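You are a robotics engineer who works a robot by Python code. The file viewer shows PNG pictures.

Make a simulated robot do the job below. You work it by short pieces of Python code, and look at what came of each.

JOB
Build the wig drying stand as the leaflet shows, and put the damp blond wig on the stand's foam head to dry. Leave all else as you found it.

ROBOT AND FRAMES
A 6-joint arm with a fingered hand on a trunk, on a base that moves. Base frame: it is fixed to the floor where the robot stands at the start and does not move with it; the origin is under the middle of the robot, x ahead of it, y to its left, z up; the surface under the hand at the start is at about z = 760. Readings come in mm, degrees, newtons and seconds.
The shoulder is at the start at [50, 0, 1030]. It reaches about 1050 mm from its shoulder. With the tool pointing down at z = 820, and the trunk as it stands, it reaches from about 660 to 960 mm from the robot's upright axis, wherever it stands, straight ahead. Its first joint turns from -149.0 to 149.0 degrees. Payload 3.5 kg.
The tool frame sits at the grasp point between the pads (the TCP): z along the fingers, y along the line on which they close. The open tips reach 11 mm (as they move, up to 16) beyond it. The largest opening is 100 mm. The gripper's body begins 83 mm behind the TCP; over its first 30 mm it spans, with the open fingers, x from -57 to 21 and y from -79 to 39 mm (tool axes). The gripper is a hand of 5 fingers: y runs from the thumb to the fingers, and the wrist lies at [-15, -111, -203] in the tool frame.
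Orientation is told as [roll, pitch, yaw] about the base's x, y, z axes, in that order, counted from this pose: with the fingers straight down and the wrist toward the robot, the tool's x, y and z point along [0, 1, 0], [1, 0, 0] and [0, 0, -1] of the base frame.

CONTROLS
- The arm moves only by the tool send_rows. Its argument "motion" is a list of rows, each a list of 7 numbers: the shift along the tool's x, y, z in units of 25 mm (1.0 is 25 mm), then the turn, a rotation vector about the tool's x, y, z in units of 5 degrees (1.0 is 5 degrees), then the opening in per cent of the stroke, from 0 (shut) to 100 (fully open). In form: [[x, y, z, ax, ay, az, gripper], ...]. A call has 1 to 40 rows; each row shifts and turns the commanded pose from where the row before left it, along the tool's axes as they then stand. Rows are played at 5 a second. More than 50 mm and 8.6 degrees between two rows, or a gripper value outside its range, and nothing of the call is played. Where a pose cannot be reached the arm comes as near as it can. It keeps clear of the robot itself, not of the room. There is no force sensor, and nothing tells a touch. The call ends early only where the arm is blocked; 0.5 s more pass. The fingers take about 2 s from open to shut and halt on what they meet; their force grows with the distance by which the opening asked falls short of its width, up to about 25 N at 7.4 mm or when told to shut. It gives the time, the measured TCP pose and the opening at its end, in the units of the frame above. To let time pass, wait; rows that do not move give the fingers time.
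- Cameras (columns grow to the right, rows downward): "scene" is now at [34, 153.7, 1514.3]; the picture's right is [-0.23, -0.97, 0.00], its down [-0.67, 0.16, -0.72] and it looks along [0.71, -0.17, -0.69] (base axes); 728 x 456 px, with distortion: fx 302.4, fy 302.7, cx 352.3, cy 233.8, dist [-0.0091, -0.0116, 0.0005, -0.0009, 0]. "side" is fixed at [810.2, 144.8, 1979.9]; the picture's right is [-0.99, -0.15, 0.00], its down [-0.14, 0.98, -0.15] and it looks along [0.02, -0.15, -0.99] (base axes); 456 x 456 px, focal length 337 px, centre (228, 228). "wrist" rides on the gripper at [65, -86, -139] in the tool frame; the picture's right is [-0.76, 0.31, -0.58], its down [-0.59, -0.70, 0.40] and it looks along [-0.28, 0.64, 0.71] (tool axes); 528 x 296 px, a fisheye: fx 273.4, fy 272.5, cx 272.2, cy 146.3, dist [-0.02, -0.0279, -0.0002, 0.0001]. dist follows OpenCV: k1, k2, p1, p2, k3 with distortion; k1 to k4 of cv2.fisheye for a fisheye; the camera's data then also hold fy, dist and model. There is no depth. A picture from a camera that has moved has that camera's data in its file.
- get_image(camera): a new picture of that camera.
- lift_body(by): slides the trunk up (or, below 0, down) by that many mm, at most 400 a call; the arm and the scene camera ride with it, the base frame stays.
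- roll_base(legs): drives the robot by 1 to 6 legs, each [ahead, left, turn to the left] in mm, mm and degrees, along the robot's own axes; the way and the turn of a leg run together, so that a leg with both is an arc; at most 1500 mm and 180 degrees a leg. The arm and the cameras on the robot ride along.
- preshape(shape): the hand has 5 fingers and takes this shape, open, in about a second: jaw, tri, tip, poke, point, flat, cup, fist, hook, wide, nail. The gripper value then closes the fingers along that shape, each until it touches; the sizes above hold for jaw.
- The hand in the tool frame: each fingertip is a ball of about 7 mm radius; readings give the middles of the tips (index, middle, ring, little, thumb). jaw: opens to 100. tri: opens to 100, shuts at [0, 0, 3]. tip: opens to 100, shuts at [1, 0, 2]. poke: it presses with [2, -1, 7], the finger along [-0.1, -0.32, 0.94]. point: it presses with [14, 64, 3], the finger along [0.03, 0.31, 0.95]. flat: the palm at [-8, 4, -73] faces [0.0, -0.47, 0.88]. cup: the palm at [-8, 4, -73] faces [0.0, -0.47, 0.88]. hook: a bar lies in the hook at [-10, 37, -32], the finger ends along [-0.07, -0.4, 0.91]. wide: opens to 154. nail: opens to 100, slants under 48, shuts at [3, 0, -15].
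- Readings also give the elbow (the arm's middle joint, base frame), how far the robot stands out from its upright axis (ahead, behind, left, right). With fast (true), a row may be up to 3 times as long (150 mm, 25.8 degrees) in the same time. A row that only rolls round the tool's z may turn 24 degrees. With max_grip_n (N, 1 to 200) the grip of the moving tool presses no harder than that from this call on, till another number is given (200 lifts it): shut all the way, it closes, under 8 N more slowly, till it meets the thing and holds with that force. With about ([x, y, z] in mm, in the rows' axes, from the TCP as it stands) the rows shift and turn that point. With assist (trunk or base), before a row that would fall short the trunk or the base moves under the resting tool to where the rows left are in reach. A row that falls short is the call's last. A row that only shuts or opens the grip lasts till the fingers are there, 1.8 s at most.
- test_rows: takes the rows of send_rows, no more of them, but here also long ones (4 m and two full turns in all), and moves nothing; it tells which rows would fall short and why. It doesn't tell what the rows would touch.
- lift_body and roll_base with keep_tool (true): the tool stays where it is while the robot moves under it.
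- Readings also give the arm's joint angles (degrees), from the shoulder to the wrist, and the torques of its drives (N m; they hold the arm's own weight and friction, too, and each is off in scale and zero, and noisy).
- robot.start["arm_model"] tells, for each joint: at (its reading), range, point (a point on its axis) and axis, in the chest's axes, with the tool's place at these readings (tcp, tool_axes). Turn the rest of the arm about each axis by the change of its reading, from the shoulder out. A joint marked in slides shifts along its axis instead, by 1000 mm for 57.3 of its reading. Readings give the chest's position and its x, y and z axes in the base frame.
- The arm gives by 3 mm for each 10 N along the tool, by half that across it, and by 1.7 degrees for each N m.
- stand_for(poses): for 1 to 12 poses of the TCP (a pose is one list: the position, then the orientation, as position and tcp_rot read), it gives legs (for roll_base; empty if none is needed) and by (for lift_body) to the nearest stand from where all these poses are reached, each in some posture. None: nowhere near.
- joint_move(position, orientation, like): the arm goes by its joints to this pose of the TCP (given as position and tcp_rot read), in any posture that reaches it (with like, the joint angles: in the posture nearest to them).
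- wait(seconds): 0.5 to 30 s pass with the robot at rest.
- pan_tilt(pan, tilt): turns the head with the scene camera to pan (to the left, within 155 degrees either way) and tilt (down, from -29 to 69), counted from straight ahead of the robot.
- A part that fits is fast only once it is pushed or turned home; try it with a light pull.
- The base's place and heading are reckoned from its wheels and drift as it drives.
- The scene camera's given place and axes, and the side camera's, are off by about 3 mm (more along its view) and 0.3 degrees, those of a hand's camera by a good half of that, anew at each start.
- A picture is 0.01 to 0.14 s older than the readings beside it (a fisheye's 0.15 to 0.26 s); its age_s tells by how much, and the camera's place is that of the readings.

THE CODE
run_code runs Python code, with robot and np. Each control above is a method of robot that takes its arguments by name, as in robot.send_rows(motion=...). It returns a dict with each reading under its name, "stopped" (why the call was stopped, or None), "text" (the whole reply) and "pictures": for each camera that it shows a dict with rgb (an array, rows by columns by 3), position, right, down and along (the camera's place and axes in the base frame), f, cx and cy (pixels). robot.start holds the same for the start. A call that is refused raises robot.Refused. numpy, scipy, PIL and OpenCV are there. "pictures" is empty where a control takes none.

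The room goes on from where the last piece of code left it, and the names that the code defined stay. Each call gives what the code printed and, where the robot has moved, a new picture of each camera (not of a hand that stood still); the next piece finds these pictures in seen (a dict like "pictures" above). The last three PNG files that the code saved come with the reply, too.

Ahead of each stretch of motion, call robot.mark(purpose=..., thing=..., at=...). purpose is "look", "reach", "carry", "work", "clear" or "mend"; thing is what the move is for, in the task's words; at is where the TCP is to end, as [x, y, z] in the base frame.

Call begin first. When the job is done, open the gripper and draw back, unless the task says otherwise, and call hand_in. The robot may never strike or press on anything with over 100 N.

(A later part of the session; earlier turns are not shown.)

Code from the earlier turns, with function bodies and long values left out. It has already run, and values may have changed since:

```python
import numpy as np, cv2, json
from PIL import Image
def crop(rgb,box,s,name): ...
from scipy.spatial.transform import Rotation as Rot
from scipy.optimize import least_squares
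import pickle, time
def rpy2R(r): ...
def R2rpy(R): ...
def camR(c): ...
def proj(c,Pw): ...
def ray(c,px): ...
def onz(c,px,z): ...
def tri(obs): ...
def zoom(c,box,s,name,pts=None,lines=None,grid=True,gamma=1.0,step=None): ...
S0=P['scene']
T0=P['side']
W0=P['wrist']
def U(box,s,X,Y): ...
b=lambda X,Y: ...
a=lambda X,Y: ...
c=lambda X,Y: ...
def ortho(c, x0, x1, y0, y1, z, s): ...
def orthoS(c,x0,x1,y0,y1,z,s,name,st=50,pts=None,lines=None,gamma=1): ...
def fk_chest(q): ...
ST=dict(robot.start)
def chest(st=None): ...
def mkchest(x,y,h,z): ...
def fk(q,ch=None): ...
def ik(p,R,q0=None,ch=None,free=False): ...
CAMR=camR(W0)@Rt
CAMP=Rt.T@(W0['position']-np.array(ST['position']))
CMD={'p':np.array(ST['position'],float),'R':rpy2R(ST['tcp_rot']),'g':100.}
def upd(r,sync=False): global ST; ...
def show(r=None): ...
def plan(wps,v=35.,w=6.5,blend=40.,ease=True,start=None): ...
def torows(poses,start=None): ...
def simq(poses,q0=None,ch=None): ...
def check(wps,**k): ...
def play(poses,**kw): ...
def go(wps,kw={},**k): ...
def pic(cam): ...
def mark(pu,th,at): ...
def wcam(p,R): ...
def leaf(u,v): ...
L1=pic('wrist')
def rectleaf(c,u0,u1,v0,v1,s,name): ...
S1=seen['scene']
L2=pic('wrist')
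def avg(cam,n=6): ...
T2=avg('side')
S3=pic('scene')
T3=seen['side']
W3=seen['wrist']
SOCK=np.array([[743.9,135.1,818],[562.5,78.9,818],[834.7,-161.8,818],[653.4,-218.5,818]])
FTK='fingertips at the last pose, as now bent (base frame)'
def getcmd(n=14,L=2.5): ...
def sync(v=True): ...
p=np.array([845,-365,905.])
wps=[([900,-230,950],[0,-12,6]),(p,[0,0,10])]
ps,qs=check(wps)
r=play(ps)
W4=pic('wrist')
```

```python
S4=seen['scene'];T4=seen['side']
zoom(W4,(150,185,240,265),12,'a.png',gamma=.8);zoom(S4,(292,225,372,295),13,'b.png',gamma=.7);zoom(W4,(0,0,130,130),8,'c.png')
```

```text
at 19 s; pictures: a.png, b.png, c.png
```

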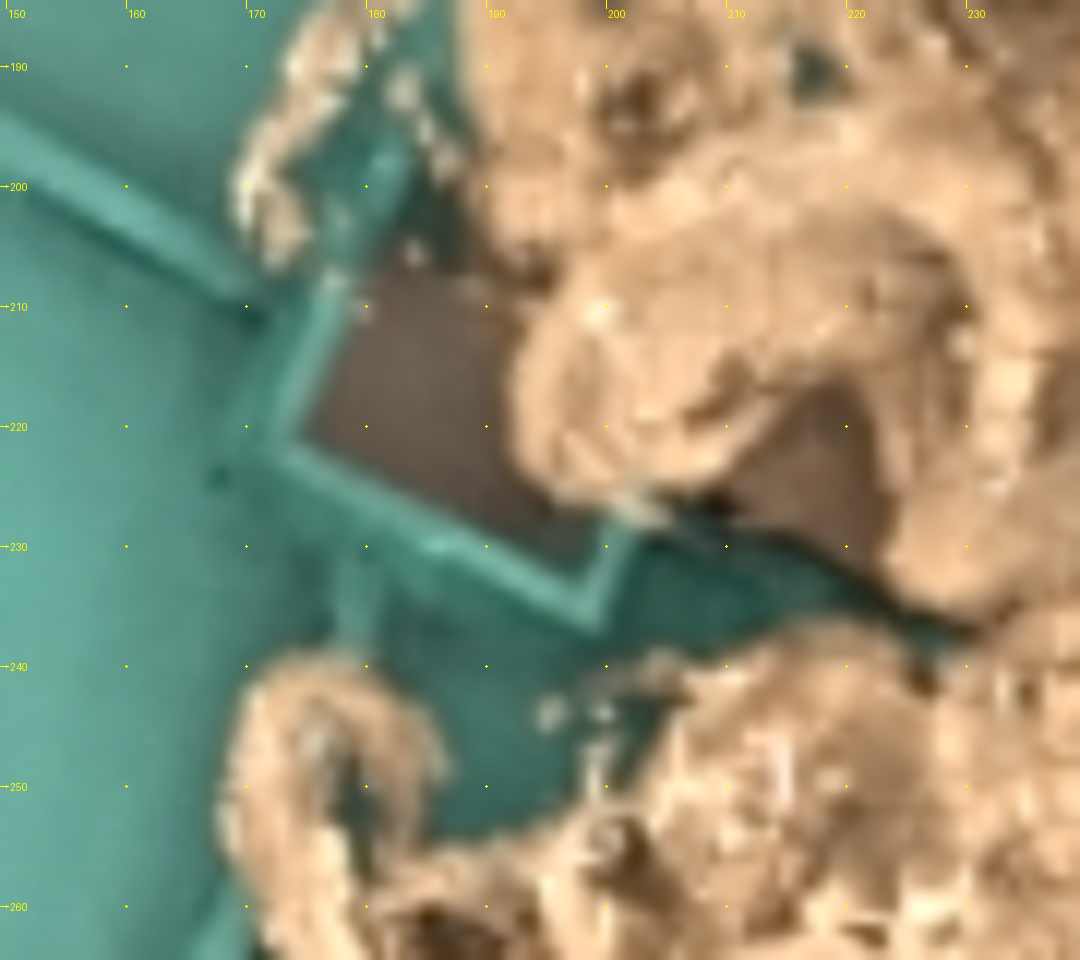

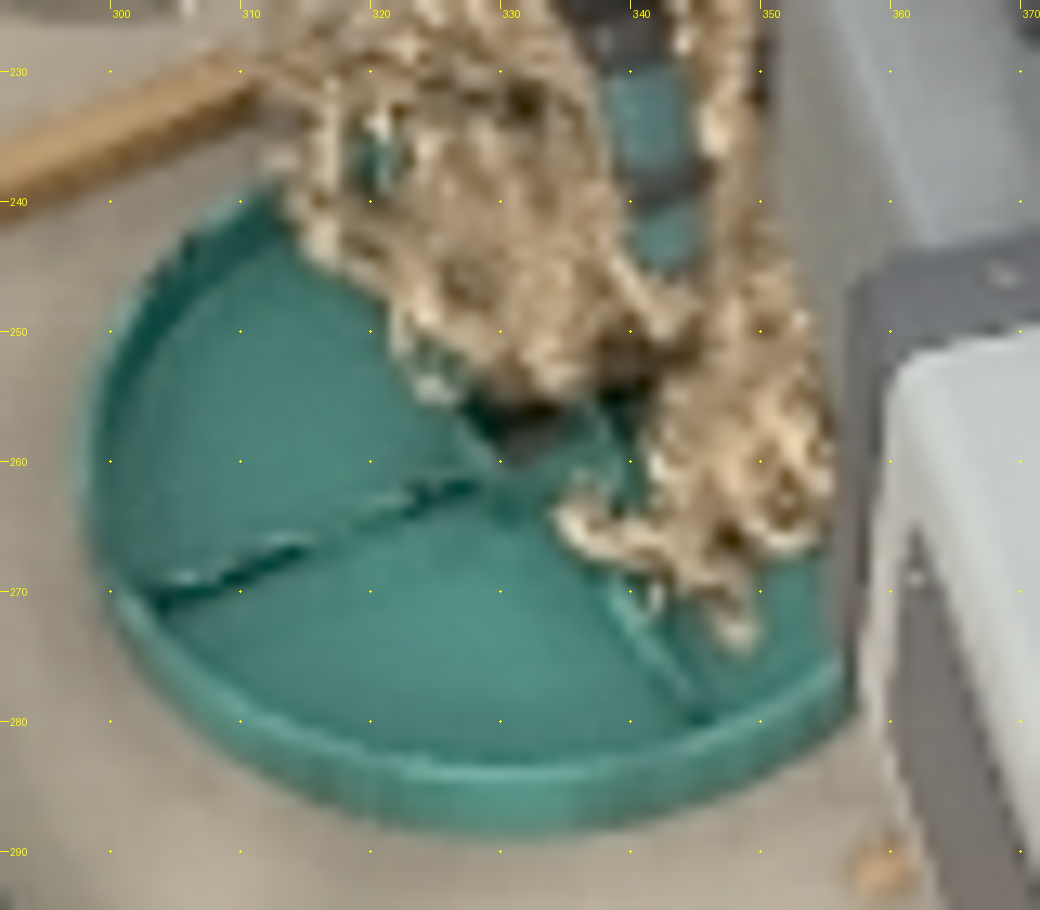

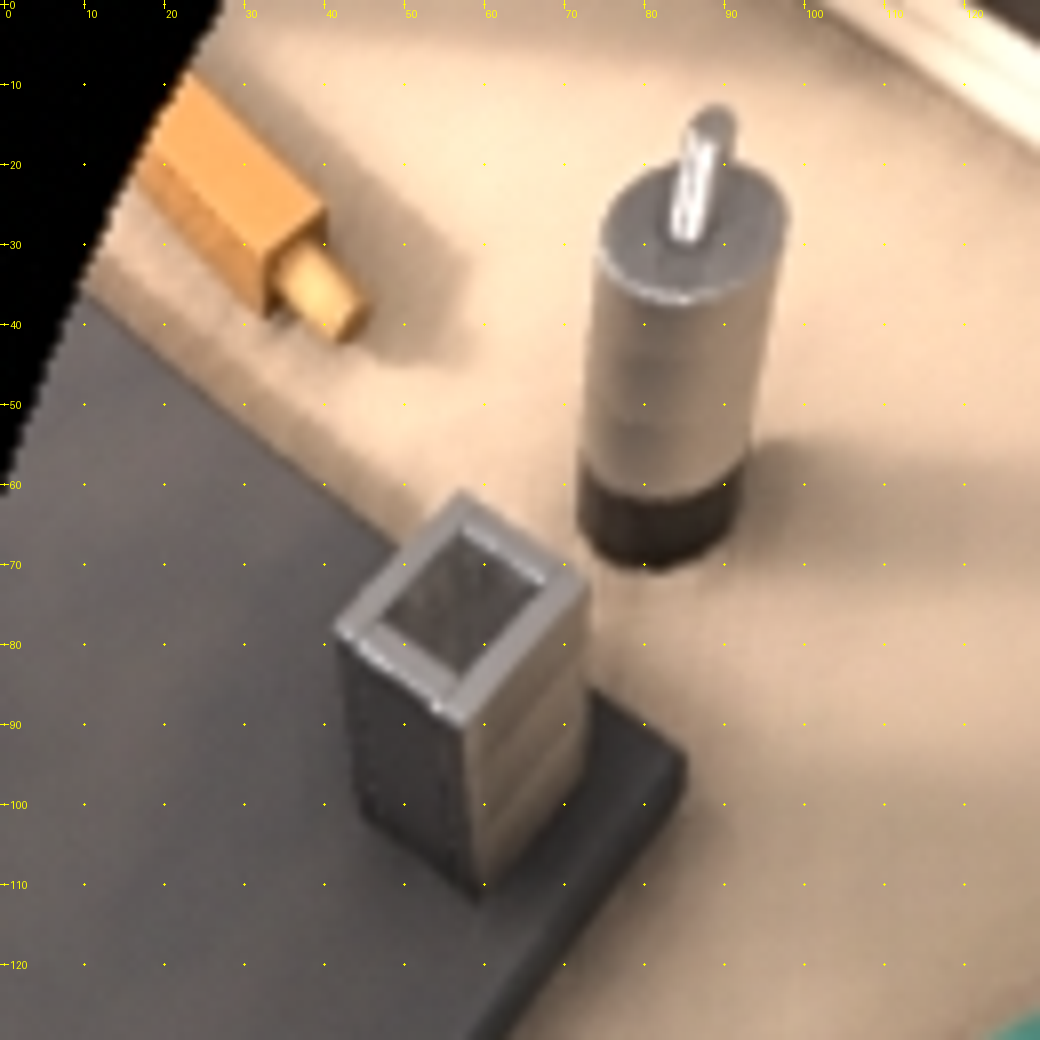

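```python
a=lambda X,Y:U((150,185),12,X,Y); b=lambda X,Y:U((292,225),13,X,Y); c_=lambda X,Y:U((0,0),8,X,Y)
print('hubNL',*tri([(W4,a(272,455)),(S4,b(497,482))]))
print('hubNLbot',*tri([(W4,a(215,478)),(S4,b(500,520))]))
for z in (776,780,784):
    q=[onz(W4,a(*p),z) for p in [(270,456),(596,632),(392,135),(300,442),(580,588)]];print(z,np.array(q)[:,:2].round(1).tolist(),np.linalg.norm(q[0]-q[1]),np.linalg.norm(q[0]-q[2]),np.linalg.norm(q[3]-q[4]))
s0=lambda X,Y:U((290,190),8,X,Y);t0=lambda X,Y:U((205,170),8,X,Y)
print('FR',*tri([(W4,c_(463,603)),(S0,s0(779,172)),(T0,t0(233,184))]))
for z in (812,815,818):
    q=np.array([onz(W4,c_(*p),z) for p in [(334,626),(461,488),(590,574),(460,724),(378,622),(463,527),(547,583),(462,680)]]);print(z,q[:4].mean(0),np.linalg.norm(q[:4]-np.roll(q[:4],1,0),axis=1),np.linalg.norm(q[4:]-np.roll(q[4:],1,0),axis=1))
print('coltop',*tri([(W4,c_(694,232)),(S0,s0(672,104)),(T0,t0(93,240))]))
zoom(S4,(245,235,315,340),10,'a.png',gamma=.8);zoom(W4,(70,105,230,296),6,'b.png',gamma=.8)
```

```text
hubNL [ 827.2 -340.   791.6] [1.9 1.9]
hubNLbot [ 826.2 -339.3  778.6] [2.4 2.4]
776 [[831.9, -339.5], [839.6, -370.6], [861.7, -329.6], [834.7, -340.7], [841.8, -367.2]] 32.05968509420126 31.47470571045246 27.434697315728535
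780 [[830.6, -339.1], [838.3, -369.7], [860.0, -329.4], [833.4, -340.3], [840.4, -366.4]] 31.578308441135125 31.002112531616834 27.022764923600427
784 [[829.3, -338.7], [836.9, -368.9], [858.3, -329.2], [832.1, -339.9], [839.0, -365.6]] 31.09693178806907 30.529519352781318 26.610832531472404
FR [ 830.7 -159.5  822.2] [4.  2.6 4.4]
812 [ 830.4 -150.1  812. ] [26.6 27.  26.4 27.8] [17.  18.2 17.  18.1]
815 [ 829.4 -152.2  815. ] [26.2 26.6 26.  27.4] [16.7 18.  16.8 17.9]
818 [ 828.3 -154.3  818. ] [25.9 26.3 25.7 27.1] [16.5 17.7 16.6 17.7]
coltop [ 887.8 -124.9  824.4] [4.  3.4 4.5]
at 19 s; pictures: a.png, b.png
```

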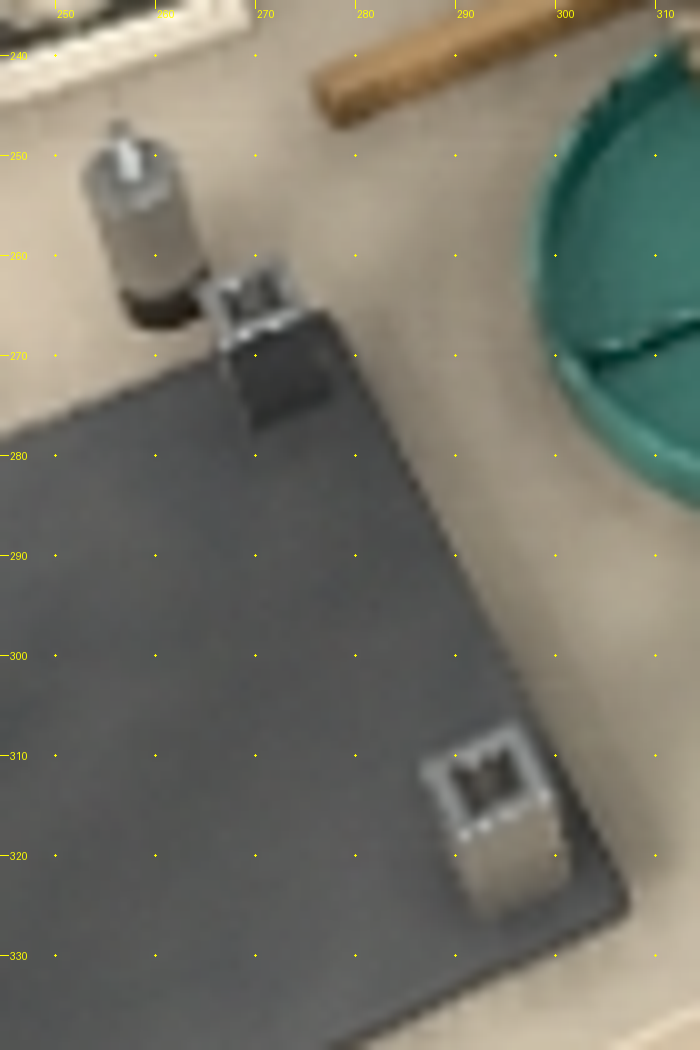

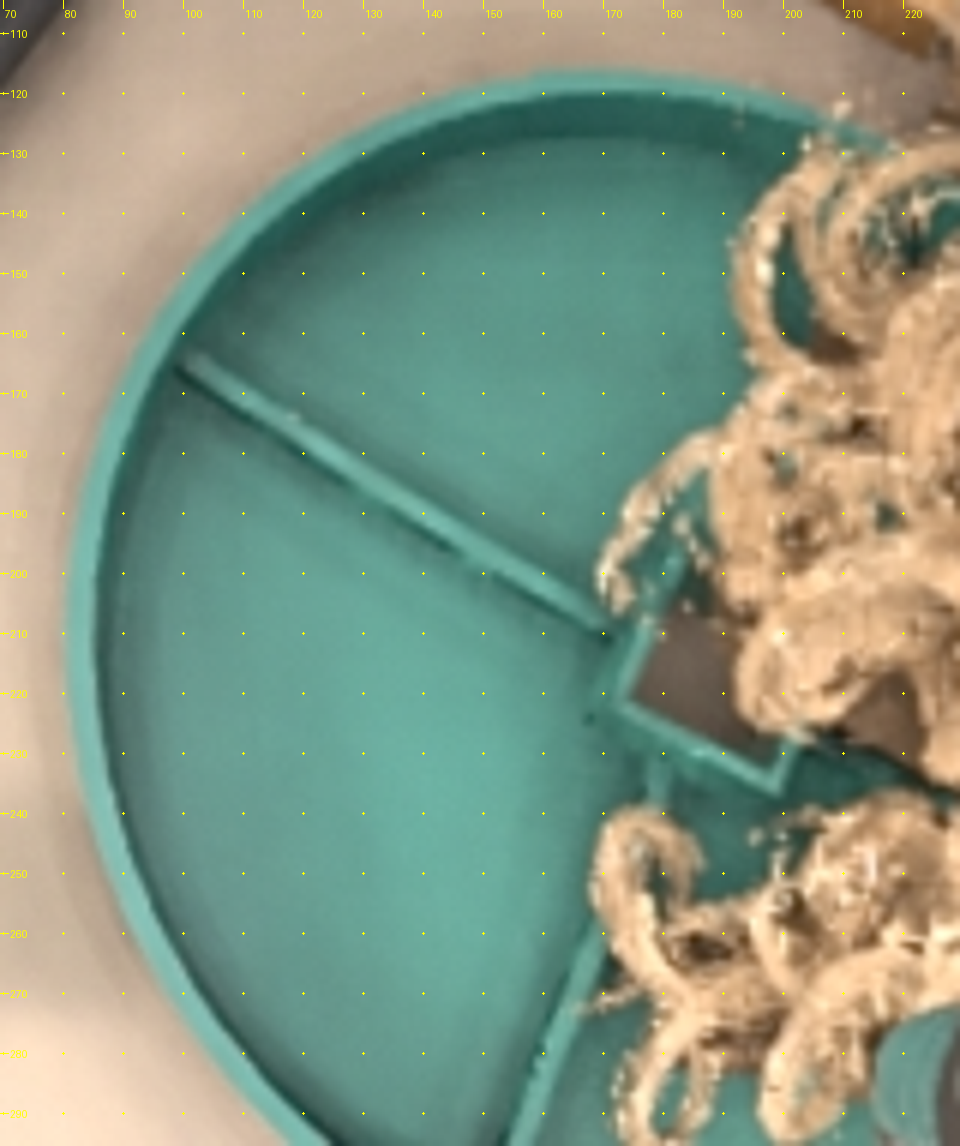

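```python
from scipy import ndimage as ndi
def gray(c): return c['rgb'].astype(float).mean(2)
def blob(c,px,r=3.,dark=True,it=3):
    g=gray(c);x,y=px
    for i in range(it):
        xs,ys=np.meshgrid(np.arange(-r-1,r+1.01,.25),np.arange(-r-1,r+1.01,.25));rr=np.hypot(xs,ys)
        v=ndi.map_coordinates(g,[ys+y,xs+x],order=1);bg=np.median(v[(rr>r-.5)&(rr<r+1)])
        w=(bg-v if dark else v-bg)*(rr<=r);w=np.clip(w-.3*w.max(),0,None)
        if w.sum()<=0:break
        x+=(w*xs).sum()/w.sum();y+=(w*ys).sum()/w.sum()
    return (x,y)
def montage(ims,name,cols=None):
    cols=cols or len(ims);rows=-(-len(ims)//cols);w=max(i.width for i in ims);h=max(i.height for i in ims)
    M=Image.new('RGB',(w*cols,h*rows))
    for k,i in enumerate(ims):M.paste(i,((k%cols)*w,(k//cols)*h))
    M.save(name)
def zat(c,Pw,half,s,name=None,**k):
    p=proj(c,Pw)[0];b=(int(p[0]-half),int(p[1]-half));print('box',b,s);return zoom(c,(b[0],b[1],b[0]+2*half,b[1]+2*half),s,name,**k)
montage([zat(W4,[1109,-243,770],40,8),zat(S4,[1109,-243,770],20,16),zat(T0,[1109,-243,770],20,16),zat(S0,[1109,-243,770],20,16)],'a.png',2)
montage([zoom(W0,(80,216,160,296),8,None),zoom(W0,(130,40,290,200),4,None),zoom(S4,(0,320,80,456),4.7,None)],'b.png',2)
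```

```text
box (201, 14) 8
box (271, 195) 16
box (144, 143) 16
box (363, 158) 16
at 19 s; pictures: a.png, b.png
```

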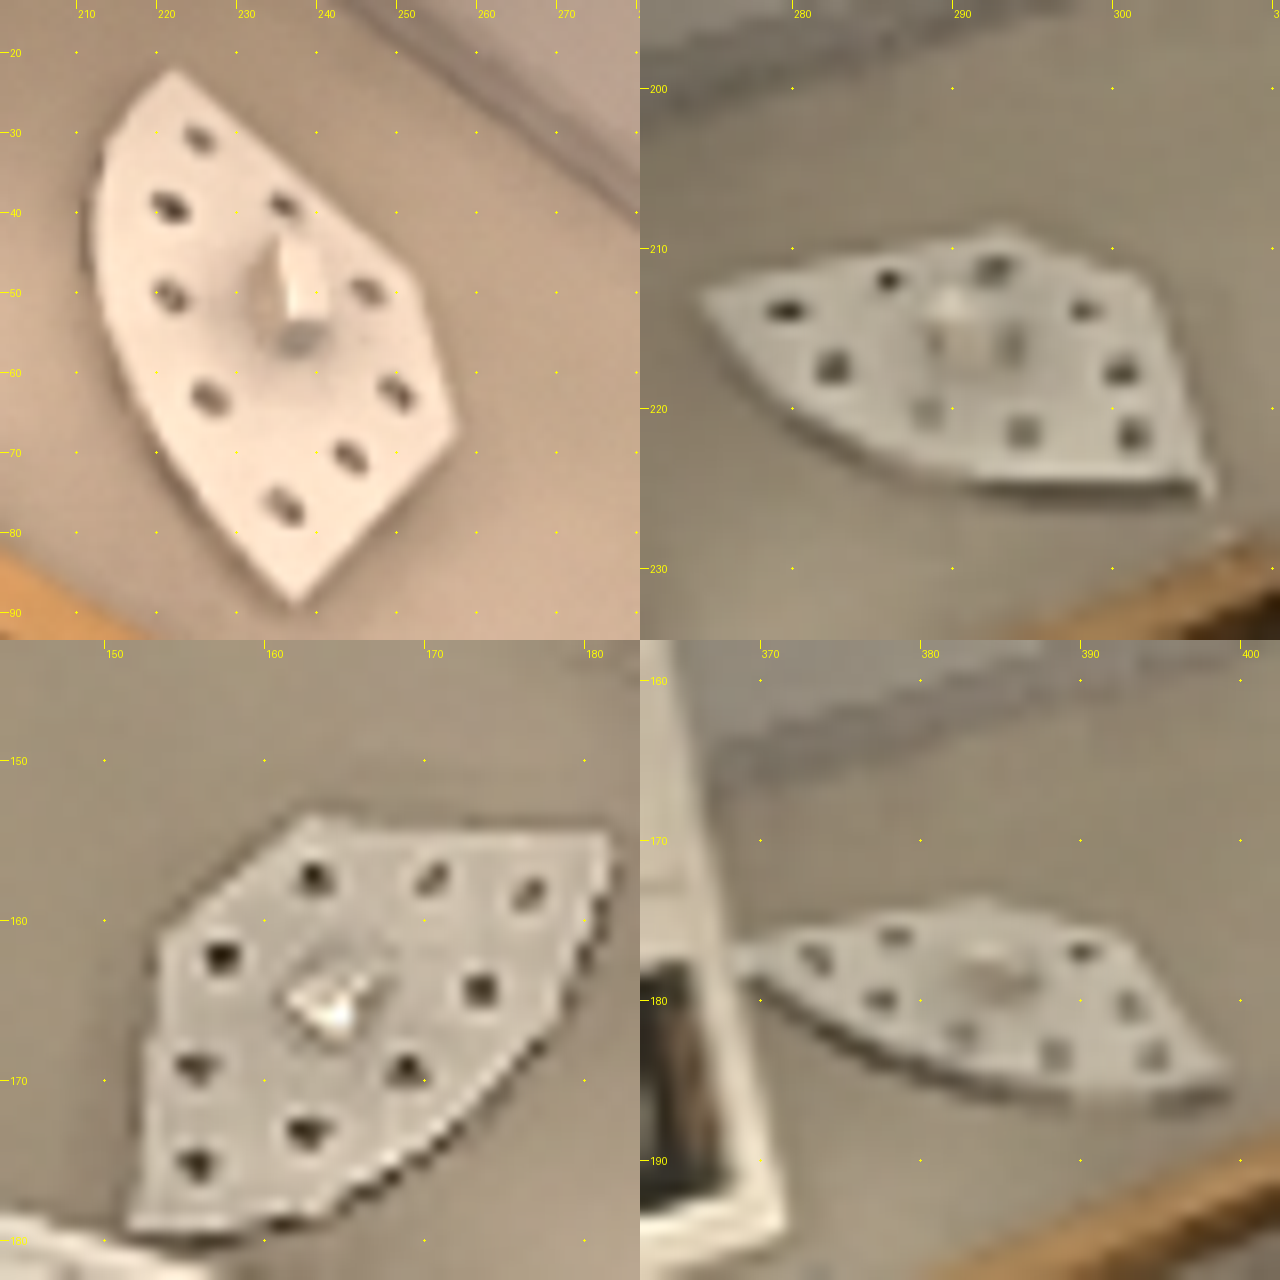

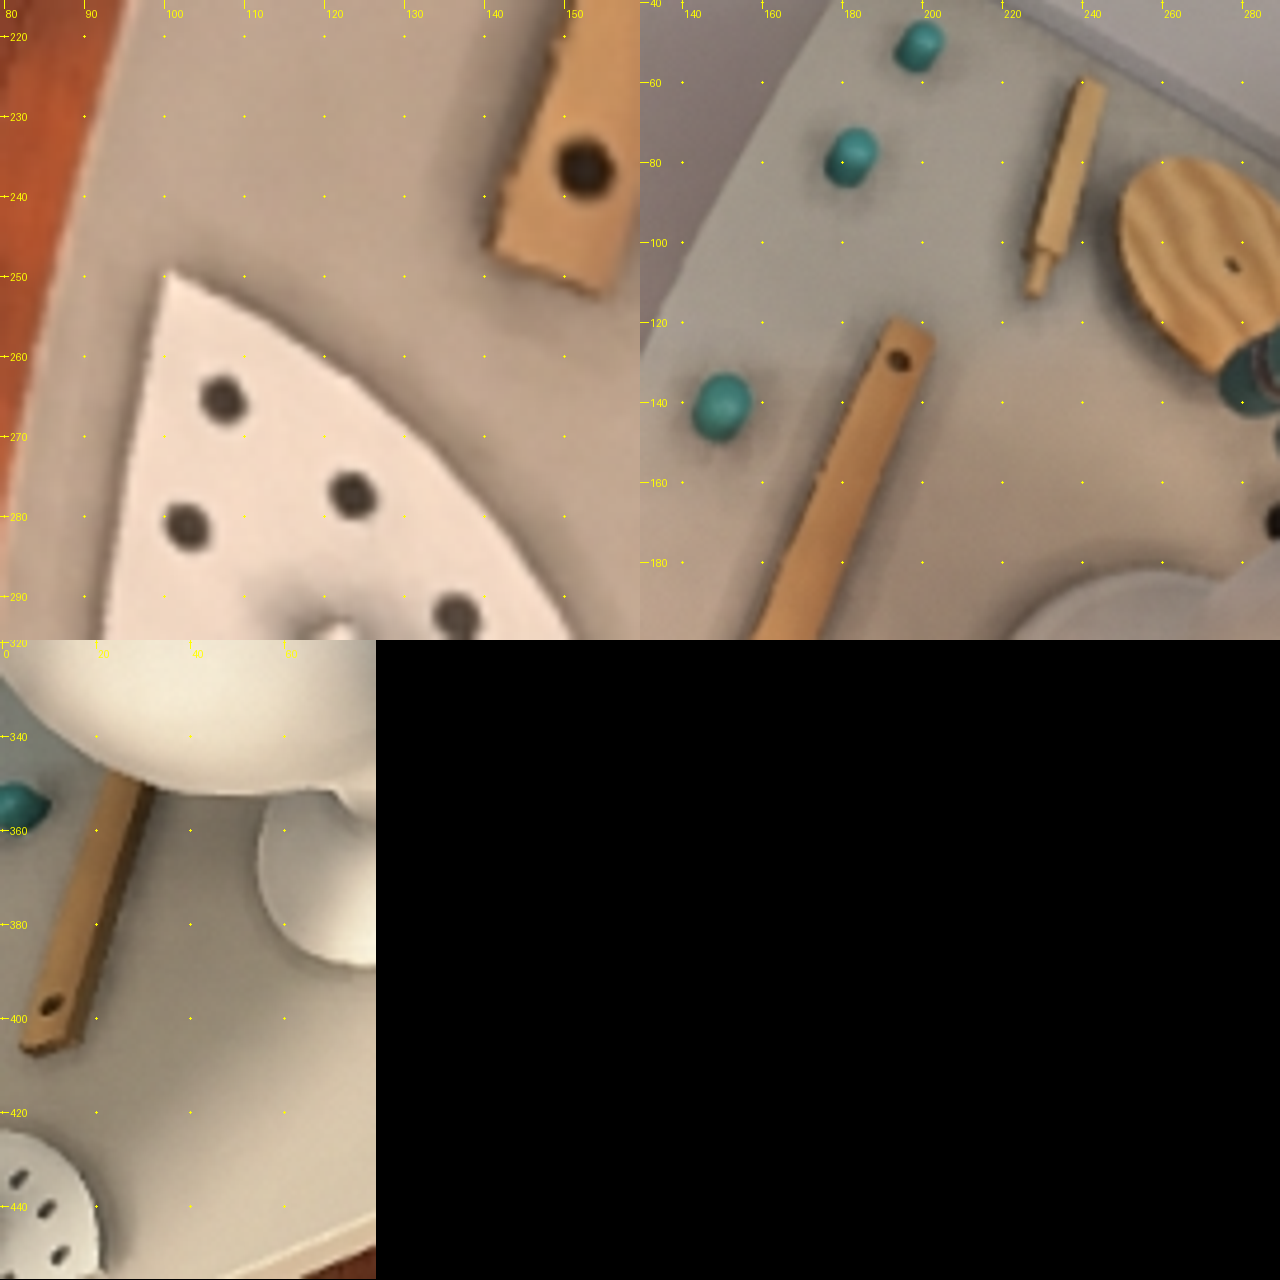

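```python
IM={}   # name -> (pic, camtype, stand)
def reg(n,c,cam,stand): IM[n]=(c,cam,stand)
for n,c,cam,s in [('S0',S0,'scene',0),('S1',S1,'scene',0),('T',T2,'side',-1),('W0',W0,'wrist',0),('S3',S3,'scene',1),('S4',S4,'scene',1),('W4',W4,'wrist',1),('L1',L1,'wrist',0),('L2',L2,'wrist',0),('W3',W3,'wrist',1)]: reg(n,c,cam,s)
OBS=[]
def ob(im,box,s,d,off=(0,0),sig=.3,r=None,c=None):
    for k,(X,Y) in d.items():
        p=U(box,s,X-off[0],Y-off[1])
        if r: 
            q=blob(c or IM[im][0],p,r)
            if np.hypot(q[0]-p[0],q[1]-p[1])<.8:p=q
        OBS.append((im,k,np.array(p),sig))
for k,p in dict(s1o0=(155.8,175.2),s1o1=(162.7,173.2),s1o2=(169,169.4),s1o3=(173.5,164.3),s1o4=(176.5,158.3),s1m4=(170.4,157.4),s1i4=(163.1,157.3),s1i0=(157.4,162.3),s1m0=(155.7,169.1)).items(): OBS.append(('T',k,np.array(blob(T0,p,2.2)),.25))
ob('W4',(201,14),8,dict(s1o0=(199,138),s1o1=(170,207),s1o2=(171,297),s1o3=(210,399),s1o4=(284,507),s1m4=(350,458),s1i4=(396,393),s1i0=(367,291),s1m0=(284,205)),r=3.5,sig=.25)
ob('S4',(271,195),16,dict(s1o0=(786,311),s1o1=(833,368),s1o2=(927,412),s1o3=(1023,432),s1o4=(1133,436),s1m4=(1121,373),s1i4=(1083,311),s1i0=(994,268),s1m0=(888,280)),off=(640,0),r=2)
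ob('S0',(363,158),16,dict(s1o0=(818,960),s1o1=(880,1000),s1o2=(962,1035),s1o3=(1055,1054),s1o4=(1153,1057),s1m4=(1130,1005),s1i4=(1081,951),s1m0=(895,936)),off=(640,640),r=2)
ob('T',(140,285),7,dict(s3o4=(1228,598),s3o3=(1180,623),s3o2=(1142,664),s3o1=(1117,714),s3o0=(1106,770),s3m0=(1156,769),s3i0=(1211,756),s3i4=(1245,706),s3m4=(1240,649),rAn=(969,677),rAf=(577,689),disc=(260,404)),r=2.6,sig=.25)
ob('S1',(160,190),6,dict(s3o0=(165,863),s3o1=(226,856),s3o2=(283,862),s3o3=(329,887),s3o4=(360,927),s3m4=(304,956),s3i4=(238,979),s3i0=(181,959),s3m0=(165,911),rAn=(259,706),rAf=(240,424)),r=2.8,sig=.25)
ob('W0',(80,216),8,dict(s3o0=(224,400),s3o1=(352,495),s3m0=(188,528),rAn=(584,170)),r=4.5,sig=.25);ob('W0',(80,216),8,dict(s3o2=(457,617)))
ob('W0',(130,40),4,dict(rAf=(899,360),disc=(1233,265)),off=(640,0),r=3.8)
ob('S4',(0,320),4.7,dict(s3o2=(19,1179),s3o3=(46,1209),s3o4=(59,1255),rAn=(52,1005)),off=(0,640),r=2.8)
ob('S3',(60,245),6,dict(disc=(218,167),kFL=(590,379),kNL=(638,762)))
ob('S4',(245,235),10,dict(kFR=(254,297),kNR=(489,781),col=(131,172),cFR=(330,315),cNR=(632,900)))
ob('S0',(290,190),8,dict(kFL=(148,414),kNL=(367,741),kFR=(779,172),kNR=(1049,432),col=(672,104),cNR=(1116,522),cFL=(85,474)))
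ob('T',(205,170),8,dict(kFL=(345,882),kNL=(783,812),kFR=(233,184),kNR=(654,119),col=(93,240),cFR=(171,160),cFL=(292,943)))
ob('W4',(0,0),8,dict(kFR=(463,603),col=(694,232),cFR=(687,757)))
ZG=lambda k:'sec' if k[0]=='s' and k[1] in '1234' else 'sock' if k[0]=='k' else 'plate' if k in('cFR','cNR','cFL','cNL') else 'rail' if k[:2] in('rA','rB') else None
CAL={'scene':np.zeros(6),'side':np.zeros(6),'wrist':np.zeros(6)};ODO={0:np.zeros(3),-1:np.zeros(3)};LM={};PN={}
PIV=np.array([700.,0,0])
def odoT(o):
    Rz=Rot.from_euler('z',o[2],degrees=True).as_matrix();return Rz,PIV-Rz@PIV+np.array([o[0],o[1],0])   # odom -> world
def fixcam(c,cal,o=np.zeros(3),pn=None):
    M=camR(c);pos=np.array(c['position'],float)+M.T@cal[:3];M=Rot.from_rotvec(np.radians(cal[3:])).as_matrix()@M
    if pn is not None: pos=pos+pn[:3];M=M@Rot.from_rotvec(np.radians(pn[3:])).as_matrix().T
    Rz,t=odoT(o);d=dict(c);d['position']=Rz@pos+t;M=M@Rz.T;d['right'],d['down'],d['along']=M;return d
EXTRA=[]
def BA(verbose=True):
    ims=sorted({o[0] for o in OBS});lms=sorted({o[1] for o in OBS});sts=sorted({IM[i][2] for i in ims}-{0,-1})
    for k in lms:
        if k not in LM:
            ob_=[(fixcam(IM[o[0]][0],CAL[IM[o[0]][1]],ODO.get(IM[o[0]][2],np.zeros(3))),o[2]) for o in OBS if o[1]==k];LM[k]=tri(ob_)[0] if len(ob_)>1 else onz(*ob_[0],780)
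    cams=['scene','side','wrist'];by={i:[o for o in OBS if o[0]==i] for i in ims}
    x0=np.concatenate([CAL[c] for c in cams]+[ODO.get(s,np.zeros(3)) for s in sts]+[PN.get(i,np.zeros(6)) for i in ims]+[LM[k] for k in lms])
    def un(x):
        cal={c:x[6*i:6*i+6] for i,c in enumerate(cams)};j=18;od={0:np.zeros(3),-1:np.zeros(3)}
        for s in sts:od[s]=x[j:j+3];j+=3
        pn={}
        for i in ims:pn[i]=x[j:j+6];j+=6
        return cal,od,pn,{k:x[j+3*i:j+3*i+3] for i,k in enumerate(lms)}
    grp={}
    for k in lms:
        if ZG(k):grp.setdefault(ZG(k),[]).append(k)
    def f(x,rep=False):
        cal,od,pn,lm=un(x);res=[]
        for i in ims:
            c,cam,s=IM[i];d=fixcam(c,cal[cam],od[s],pn[i]);e=proj(d,[lm[o[1]] for o in by[i]])-np.array([o[2] for o in by[i]])
            if rep:print(i,len(e),'rms %.2f'%np.sqrt((e**2).mean()),[(o[1],ee.round(1).tolist()) for o,ee in zip(by[i],e) if np.abs(ee).max()>2.2*o[3]],pn[i].round(2).tolist())
            res.append((e/np.array([o[3] for o in by[i]])[:,None]).ravel())
            res.append(pn[i]/(np.array([.5,.5,.5,.08,.08,.08])*(.01 if cam=='side' else 1)))
        for c,sc in zip(cams,(1,1,.6)):res.append(cal[c]/(sc*np.array([2.5,2.5,4,.3,.3,.3])))
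        for s in sts:res.append(od[s]/np.array([30,30,2.]))
        for g in grp.values():z=np.array([lm[k][2] for k in g]);res.append((z-z.mean())/.15)
        for fn in EXTRA:res.append(np.atleast_1d(fn(cal,od,lm)))
        return np.concatenate(res)
    r=least_squares(f,x0,loss='soft_l1',f_scale=2,max_nfev=12);cal,od,pn,lm=un(r.x);CAL.update(cal);ODO.update(od);PN.update(pn);LM.update(lm)
    if verbose:
        f(r.x,True);sd=np.sqrt(np.diag(np.linalg.pinv(r.jac.T@r.jac)))
        for i,c in enumerate(cams):print(c,CAL[c].round(2).tolist(),sd[6*i:6*i+6].round(2).tolist())
        print({s:ODO[s].round(2).tolist() for s in sts});print({g:round(np.mean([LM[k][2] for k in v]),1) for g,v in grp.items()})
t=time.time();BA();print(time.time()-t)
for k in LM:
    if k[0]!='s':print(k,LM[k])
def ball(c,p,r):
    d=p-c['position'];d/=np.linalg.norm(d);a=np.cross(d,[.3,.5,.8]);a/=np.linalg.norm(a);b=np.cross(d,a);t=np.linspace(0,2*np.pi,30)[:,None];return p+r*(np.cos(t)*a+np.sin(t)*b)
def tips(st): return np.array(st['position'])+np.array(st['fingertips'])@rpy2R(st['tcp_rot']).T
cw=fixcam(L2,CAL['wrist']);zoom(cw,(200,110,340,296),6,'a.png',lines=[ball(cw,p,7) for p in tips(L2['st'])])
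```

```text
S0 15 rms 0.37 [('s1o3', [0.1, -0.8]), ('s1i4', [-0.3, 0.7]), ('cNR', [0.4, 0.7]), ('cFL', [0.1, -0.8])] [-0.03, -0.13, -0.04, 0.0, 0.04, -0.01]
S1 11 rms 0.21 [] [0.04, 0.04, -0.02, 0.02, 0.02, 0.06]
S3 3 rms 0.21 [] [0.13, -0.06, -0.0, -0.04, -0.04, -0.01]
S4 18 rms 0.30 [('kNR', [0.5, -0.8])] [0.15, -0.02, -0.06, 0.02, -0.02, -0.01]
T 28 rms 0.24 [('cFR', [0.4, 0.7])] [-0.0, -0.0, -0.0, -0.0, 0.0, -0.0]
W0 7 rms 0.36 [('disc', [-1.2, 0.3])] [0.63, -0.21, -0.35, -0.03, -0.02, 0.11]
W4 12 rms 0.23 [] [0.21, -0.22, 0.01, -0.03, -0.01, -0.06]
scene [0.17, -0.23, 0.6, -0.0, 0.16, 0.24] [1.95, 1.97, 2.52, 0.11, 0.12, 0.15]
side [0.02, -0.0, 0.75, -0.01, -0.1, -0.15] [2.27, 2.28, 2.66, 0.13, 0.14, 0.14]
wrist [0.66, -0.24, 1.57, -0.08, -0.42, 0.18] [1.43, 1.37, 2.1, 0.14, 0.24, 0.16]
{1: [0.94, -0.53, -0.24]}
{'plate': np.float64(776.3), 'sock': np.float64(819.2), 'rail': np.float64(772.7), 'sec': np.float64(769.2)}
4.284668922424316
cFL [760.3 164.6 776.8]
cFR [ 861.3 -175.9  776.3]
cNR [ 632.6 -247.   775.8]
col [ 888.2 -125.7  823.8]
disc [953.9 380.5 779.6]
kFL [743.6 135.5 819.2]
kFR [ 831.2 -160.1  818.8]
kNL [561.2  79.7 819.2]
kNR [ 652.2 -216.8  819.6]
rAf [780.4 490.3 772.7]
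rAn [591.8 457.7 772.7]
at 19 s; pictures: a.png
```

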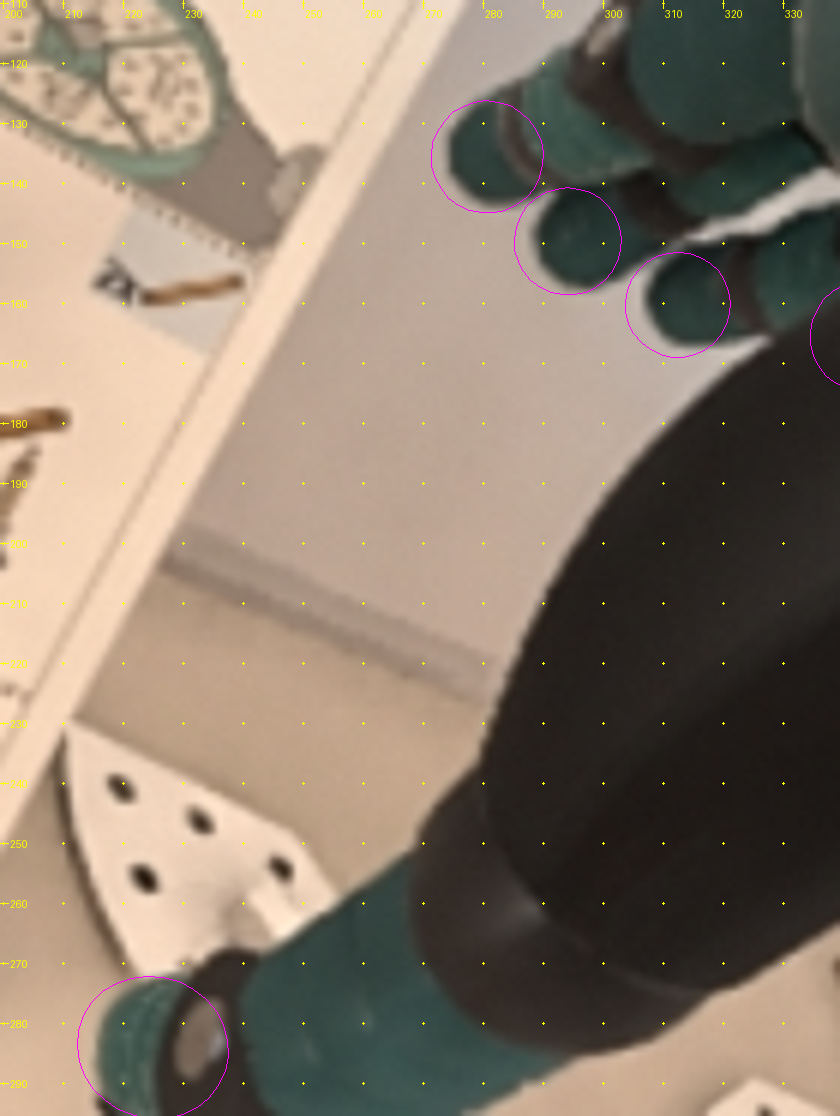

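```python
for k,p in dict(s1o0=(219.5,240.8),s1m0=(233,246.3),s1i0=(246.3,254.3),s1o1=(223.5,255.8)).items():
    q=blob(L2,p,3.8);OBS.append(('L2',k,np.array(q),.25))
    pp=proj(fixcam(W3,CAL['wrist'],ODO[1]),LM[k])[0];q=blob(W3,pp,3.8);print(k,pp,q)
    if k!='s1i0':OBS.append(('W3',k,np.array(q),.3))
TIPOB=[(np.array(L2['st']['fingertips'][i]),p) for i,p in enumerate([(282.5,135.3),(296.8,149.5),(315,159.3)])]
Rt=rpy2R(W4['st']['tcp_rot']);print(Rt.T@(W4['position']-np.array(W4['st']['position'])),CAMP)
def toolcam(cal): 
    c=dict(W0);c['position']=CAMP;c['right'],c['down'],c['along']=CAMR;return fixcam(c,cal)
EXTRA[:]=[lambda cal,od,lm:((proj(toolcam(cal['wrist']),[t[0] for t in TIPOB])-np.array([t[1] for t in TIPOB]))/1.5).ravel()]
BA()
STAND=1
def C(c,stand=None):
    """calibrated camera in the present odometry frame (or world, for stand given)"""
    cam=c.get('cam') or ('wrist' if c.get('model')=='fisheye' else 'scene' if c.get('model')=='radial' else 'side')
    if cam=='side':
        d=fixcam(c,CAL['side']);Rz,t=odoT(ODO[STAND]);d['position']=Rz.T@(d['position']-t);d['right'],d['down'],d['along']=camR(d)@Rz;return d
    return fixcam(c,CAL[cam])
def w2o(p): Rz,t=odoT(ODO[STAND]);return (np.array(p)-t)@Rz
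def o2w(p): Rz,t=odoT(ODO[STAND]);return np.array(p)@Rz.T+t
def circ(cx,cy,z,r,n=90,a0=0,a1=360):
    t=np.radians(np.linspace(a0,a1,n));return np.stack([cx+r*np.cos(t),cy+r*np.sin(t),np.full(n,z)],1)
def dist2curve(c,curve,px):
    q=proj(c,curve);out=[]
    for p in px:
        a=q[:-1];d=q[1:]-a;t=np.clip(((p-a)*d).sum(1)/(d*d).sum(1),0,1);e=p-(a+t[:,None]*d);i=np.argmin((e*e).sum(1));out.append((d[i,0]*e[i,1]-d[i,1]*e[i,0])/np.linalg.norm(d[i]))
    return np.array(out)
w=lambda X,Y:np.array(U((70,105),6,X,Y));s=lambda X,Y:np.array(U((292,225),13,X,Y));a=lambda X,Y:np.array(U((150,185),12,X,Y))
cw,cs=C(W4),C(S4)
rim_in_top=[w(*p) for p in [(600,93),(400,131),(262,235),(183,345),(118,480),(96,640),(118,840),(215,1030),(335,1140)]]
rim_in_bot=[w(*p) for p in [(600,138),(700,141),(480,152)]]
rim_out_top=[w(*p) for p in [(600,69),(750,84),(400,108),(240,222)]]
s_bot=[s(*p) for p in [(520,841),(700,815),(330,817),(200,745),(830,740)]];s_top=[s(*p) for p in [(520,772),(700,746),(330,752),(200,688),(810,688),(88,440),(140,285)]]
def f(x):
    cx,cy,R,zt,zf,zb,th=x
    return np.r_[dist2curve(cw,circ(cx,cy,zt,R-th),rim_in_top),dist2curve(cw,circ(cx,cy,zf,R-th),rim_in_bot),dist2curve(cw,circ(cx,cy,zt,R),rim_out_top),dist2curve(cs,circ(cx,cy,zb,R),s_bot),dist2curve(cs,circ(cx,cy,zt,R-th/2),s_top)]
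r=least_squares(f,[850,-352,113,785,770,765,3]);print(r.x,r.fun)
for n,p,q in [('hubNL',a(272,455),s(497,482)),('hubNLbot',a(215,478),s(500,520))]:print(n,*tri([(cw,p),(cs,q)]))
for z in (780,784,788):
    q=np.array([onz(cw,a(*p),z) for p in [(270,456),(596,632),(392,135)]]);print(z,q[:,:2].tolist(),(q[1]+q[2])/2)
for z in (770,774):
    q=np.array([onz(cw,w(*p),z) for p in [(190,362),(600,622),(660,790),(517,1140)]]);print(z,q[:,:2].round(1).tolist(),np.degrees(np.arctan2(*(q[0]-q[1])[1::-1])),np.degrees(np.arctan2(*(q[2]-q[3])[1::-1])))
```

```text
s1o0 [224.8 242.8] (np.float64(223.52210737856365), np.float64(244.27101833063915))
s1m0 [237.3 247.8] (np.float64(236.3469734526252), np.float64(249.52973664456476))
s1i0 [250.4 254.9] (np.float64(249.9347392075679), np.float64(257.3699482269379))
s1o1 [228.9 257.7] (np.float64(227.67160239176977), np.float64(259.48658845875656))
[  66.7  -85.8 -138. ] [  66.1  -87.2 -137.3]
L2 4 rms 0.10 [] [0.1, 0.06, 0.04, 0.01, -0.01, 0.02]
S0 15 rms 0.27 [('s1o3', [0.2, -0.8])] [-0.13, -0.1, -0.01, -0.02, -0.0, -0.03]
S1 11 rms 0.08 [] [-0.02, 0.05, 0.0, 0.02, 0.01, 0.01]
S3 3 rms 0.14 [] [0.02, 0.02, -0.02, 0.0, 0.0, 0.02]
S4 18 rms 0.22 [] [0.11, 0.03, 0.02, 0.01, -0.01, 0.01]
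T 28 rms 0.14 [] [0.0, 0.0, -0.0, 0.0, 0.0, -0.0]
W0 7 rms 0.04 [] [0.05, -0.02, -0.02, -0.0, -0.0, -0.01]
W3 3 rms 0.08 [] [0.21, -0.06, 0.23, -0.02, -0.06, 0.01]
W4 12 rms 0.11 [] [-0.36, 0.01, -0.23, -0.01, 0.08, -0.0]
scene [0.16, 0.4, -0.12, 0.07, 0.22, 0.16] [1.7, 1.82, 1.89, 0.1, 0.1, 0.11]
side [-0.16, 0.3, 0.46, 0.02, -0.1, -0.21] [2.25, 2.22, 1.65, 0.11, 0.12, 0.08]
wrist [1.56, -0.95, 4.2, -0.09, -0.09, 0.07] [0.81, 0.72, 1.75, 0.13, 0.15, 0.13]
{1: [2.02, -2.49, -0.25]}
{'plate': np.float64(774.0), 'sock': np.float64(817.6), 'rail': np.float64(772.9), 'sec': np.float64(767.3)}
[ 854.8 -351.9  114.4  781.8  763.4  759.4    4.8] [-0.3  1.1 -0.3 -1.4 -0.2 -0.2  1.5  1.2 -1.4 -0.4  0.7 -0.4 -0.   0.2  0.5 -0.6 -0.1  0.1  0.4  0.2 -0.6 -0.3  0.   0.4  0.6 -0.4 -0.4  0.3]
hubNL [ 834.4 -339.6  781.6] [0.5 0.5]
hubNLbot [ 833.5 -339.   768.3] [0. 0.]
780 [[834.7584857247125, -340.236880790906], [842.4209199980745, -370.6965989099947], [864.0383562785437, -330.5500002381182]] [ 853.2 -350.6  780. ]
784 [[833.4948798611196, -339.84969217963976], [841.0397453232755, -369.84205061626], [862.325493762238, -330.3114425958438]] [ 851.7 -350.1  784. ]
788 [[832.2312739975266, -339.4625035683735], [839.6585706484765, -368.9875023225253], [860.6126312459323, -330.0728849535695]] [ 850.1 -349.5  788. ]
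770 [[826.5, -248.1], [847.8, -329.7], [832.2, -356.0], [766.8, -372.5]] 104.61183693272825 14.179613971348578
774 [[825.4, -249.1], [846.4, -329.5], [831.0, -355.3], [766.6, -371.6]] 104.61183693272817 14.179613971348584
at 19 s; pictures: none, as the robot has not moved
```

```python
def ax(deg): t=np.radians(deg);return np.array([np.cos(t),np.sin(t),0]),np.array([-np.sin(t),np.cos(t),0])
EZ=np.array([0,0,1.])
TC=np.array([853.3,-350.8,0]);TA=14.4;eu,ev=ax(TA)
for p in [(205,227),(230,237),(192,206),(205,162),(216,165)]:
    q=onz(cw,p,778)-TC;print(p,round(q@eu),round(q@ev))
mark('reach','drip tray',TC+6*ev+778*EZ)
r=robot.preshape(shape='tri');upd(r);print(r['fingertips'],r['gripper_width'])
r=go([(TC+28*ev+812*EZ,[0,0,TA],46)]);print(r['fingertips'])
W5=pic('wrist');cw=C(W5)
def sq(c,ang,h,z,h2=None):
    u,v=ax(ang);h2=h if h2 is None else h2;c=np.array([c[0],c[1],z]);return np.array([c+h*u*i+h2*v*j for i,j in [(1,1),(1,-1),(-1,-1),(-1,1),(1,1)]])
zoom(cw,(170,100,370,296),5,'a.png',lines=[sq(TC,TA,15.5,781)]+[ball(cw,p,6.5) for p in tips(ST)])
```

```text
(205, 227) -2 -19
(230, 237) 1 -49
(192, 206) 12 3
(205, 162) 66 10
(216, 165) 70 -3
[[7.3, 54.6, 0.5], [-8.2, 57.1, 3.1], [-25.1, -16.1, -36.7], [-35.9, -12.5, -39.6], [-0.1, -58.0, 2.9]] 99.9
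t 21.3 stop None pos [ 847.4 -322.2  811.2] rot [0.1, -0.4, 14.3] w 52.9 | err [ 1.1  1.5 -0.8] [ 0.2 -0.4 -0.1] q [-5.8, 88.2, 0.0, 3.1, 6.6, -51.4, -10.4] base [163.8, -426.6, 0.4] chz 1028.0
[[9.1, 32.8, 3.2], [-9.4, 30.9, 3.9], [-24.3, -17.0, -41.2], [-33.6, -15.7, -48.6], [0.5, -32.5, 2.8]]
at 21 s; pictures: scene, wrist, side, a.png
```

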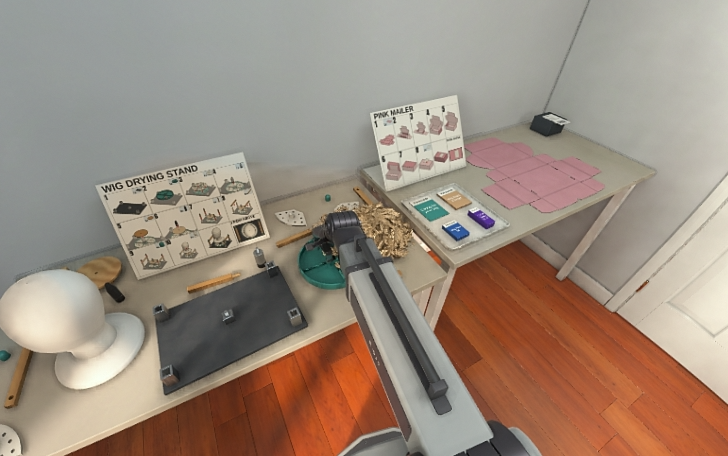

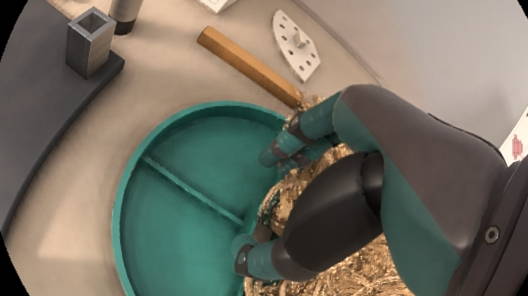

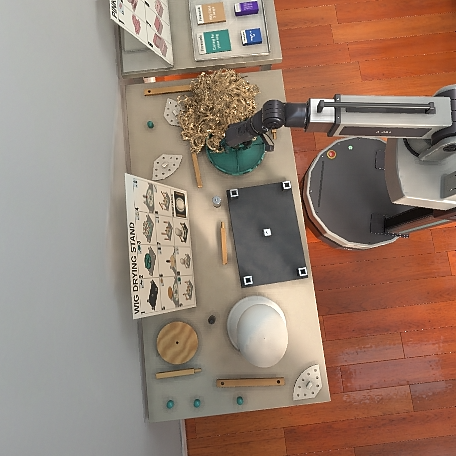

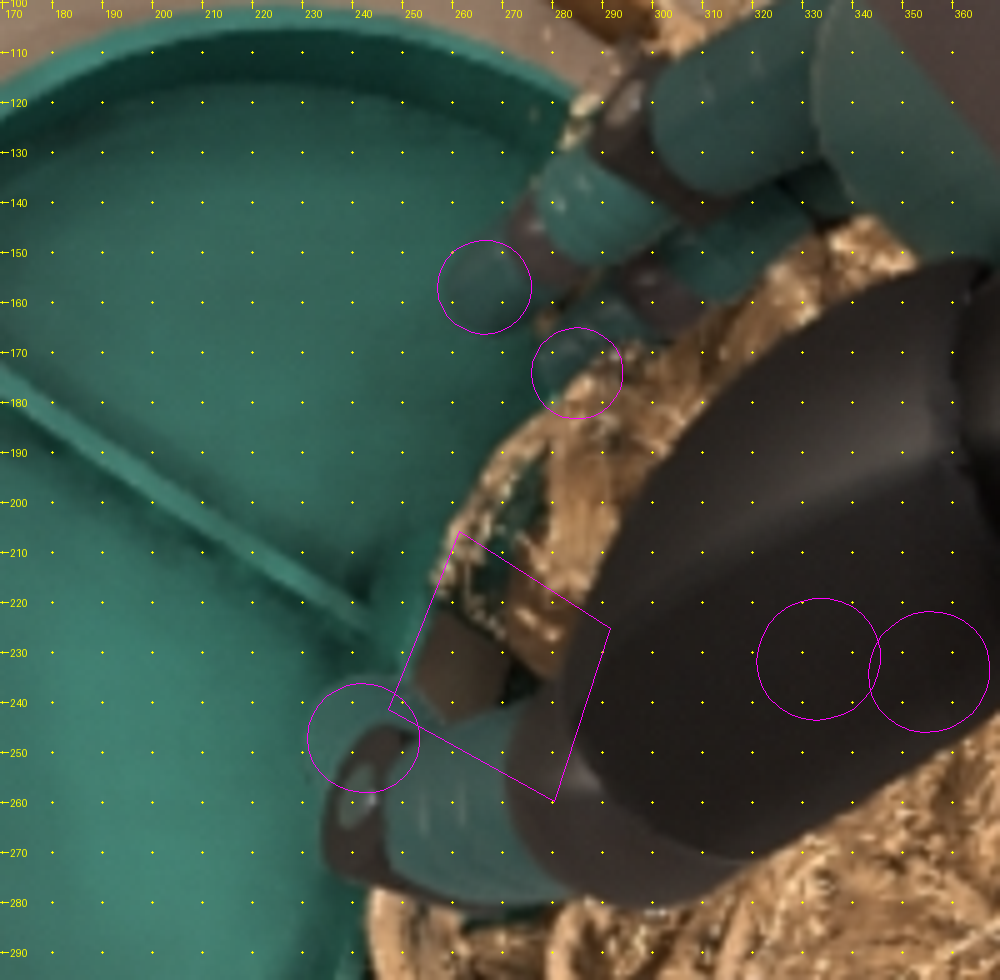

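```python
def seg(a,b,n=12,t0=0.,t1=1.): t=np.linspace(t0,t1,n)[:,None];return np.array(a)*(1-t)+np.array(b)*t
def edgefit(model,x0,views,prior=None,rng=(3,2,1.5),verbose=True,minG=3,mask=None,draw=None):
    """model(x)-> list per view of [(pts, pol, chan)], pol: +1 brighter on the left of the direction of travel (image), 0 any"""
    x=np.array(x0,float);x00=x.copy()
    imgs=[ndi.gaussian_filter(v['rgb'].astype(float),(.5,.5,0)) for v in views]
    for R_ in rng:
        tg=[]
        for vi,(v,es) in enumerate(zip(views,model(x))):
            for ei,(pts,pol,*ch) in enumerate(es):
                q=proj(v,pts);d=np.gradient(q,axis=0);d/=np.linalg.norm(d,axis=1)[:,None]+1e-9;n=np.stack([d[:,1],-d[:,0]],1)
                s=np.arange(-R_-.5,R_+.51,.25);XY=q[:,None,:]+s[None,:,None]*n[:,None,:]
                pr=np.stack([ndi.map_coordinates(imgs[vi][...,k],[XY[...,1],XY[...,0]],order=3,prefilter=False,mode='nearest') for k in range(3)],-1)
                g=(pr[:,4:]-pr[:,:-4]);ss=s[2:-2]
                if pol==0: G=np.linalg.norm(g,axis=2)/1.73
                else: G=pol*(g@(np.array(ch[0]) if ch else np.ones(3)/3))
                for i in range(len(q)):
                    k=np.argmax(G[i]);H,Wd=imgs[vi].shape[:2]
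                    if not(2<q[i,0]<Wd-3 and 2<q[i,1]<H-3):continue
                    if mask is not None and mask[vi] is not None and mask[vi][int(q[i,1]),int(q[i,0])]:continue
                    if 0<k<len(ss)-1 and G[i,k]>minG:
                        den=G[i,k-1]-2*G[i,k]+G[i,k+1];o=ss[k]+(.25*.5*(G[i,k-1]-G[i,k+1])/den if den<0 else 0)
                        tg.append((vi,ei,i,q[i]+o*n[i],n[i]))
        def f(x):
            m=model(x);Q=[[proj(v,e[0]) for e in es] for v,es in zip(views,m)]
            r=np.array([(Q[vi][ei][i]-p)@n for vi,ei,i,p,n in tg])/.3
            return np.r_[r,(x-x00)/np.array(prior)] if prior is not None else r
        r=least_squares(f,x,loss='cauchy',f_scale=1.5);x=r.x
    if verbose:
        sd=np.sqrt(np.diag(np.linalg.pinv(r.jac.T@r.jac)));print('fit',x.round(2).tolist(),'sd',sd.round(2).tolist(),'n',len(tg),'med px %.2f'%(np.median(np.abs(r.fun[:len(tg)]))*.3))
    return x
def traym(x):
    cx,cy,an,R,th,zt,zf,zr=x;u,v=ax(an);c=np.array([cx,cy,0]);out=[]
    for k in range(2):
        es=[(circ(cx,cy,zt,R,40,40,125),0),(circ(cx,cy,zt,R-th,60,35,170),0),(circ(cx,cy,zf,R-th,20,10,55),0),(circ(cx,cy,zt,R,10,10,40),0),(circ(cx,cy,zt,R-th,10,10,35),0)]
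        es+=[(seg(c+25*v+1.5*u+zr*EZ,c+100*v+1.5*u+zr*EZ,20),0),(seg(c+25*v-1.5*u+zr*EZ,c+100*v-1.5*u+zr*EZ,20),0)]
        if k==0: es+=[(seg(c-45*u+1.5*v+zr*EZ,c-80*u+1.5*v+zr*EZ,10),0)]
        out.append(es)
    return out
vs=[C(W4),C(W5)]
x=edgefit(traym,[853.3,-350.8,14.4,114.4,3.5,781,765,770],vs,prior=[5,5,2,3,1,4,4,4],rng=(2,1.5,1.2))
montage([zoom(vs[0],(70,100,260,296),4,None,lines=[e[0] for e in traym(x)[0]]),zoom(vs[1],(100,90,300,296),4,None,lines=[e[0] for e in traym(x)[1]])],'a.png')
```

```text
fit [856.02, -351.73, 14.07, 115.87, 4.72, 776.72, 757.24, 762.53] sd [0.19, 0.16, 0.1, 0.23, 0.05, 0.36, 0.41, 0.54] n 334 med px 0.17
at 21 s; pictures: a.png
```

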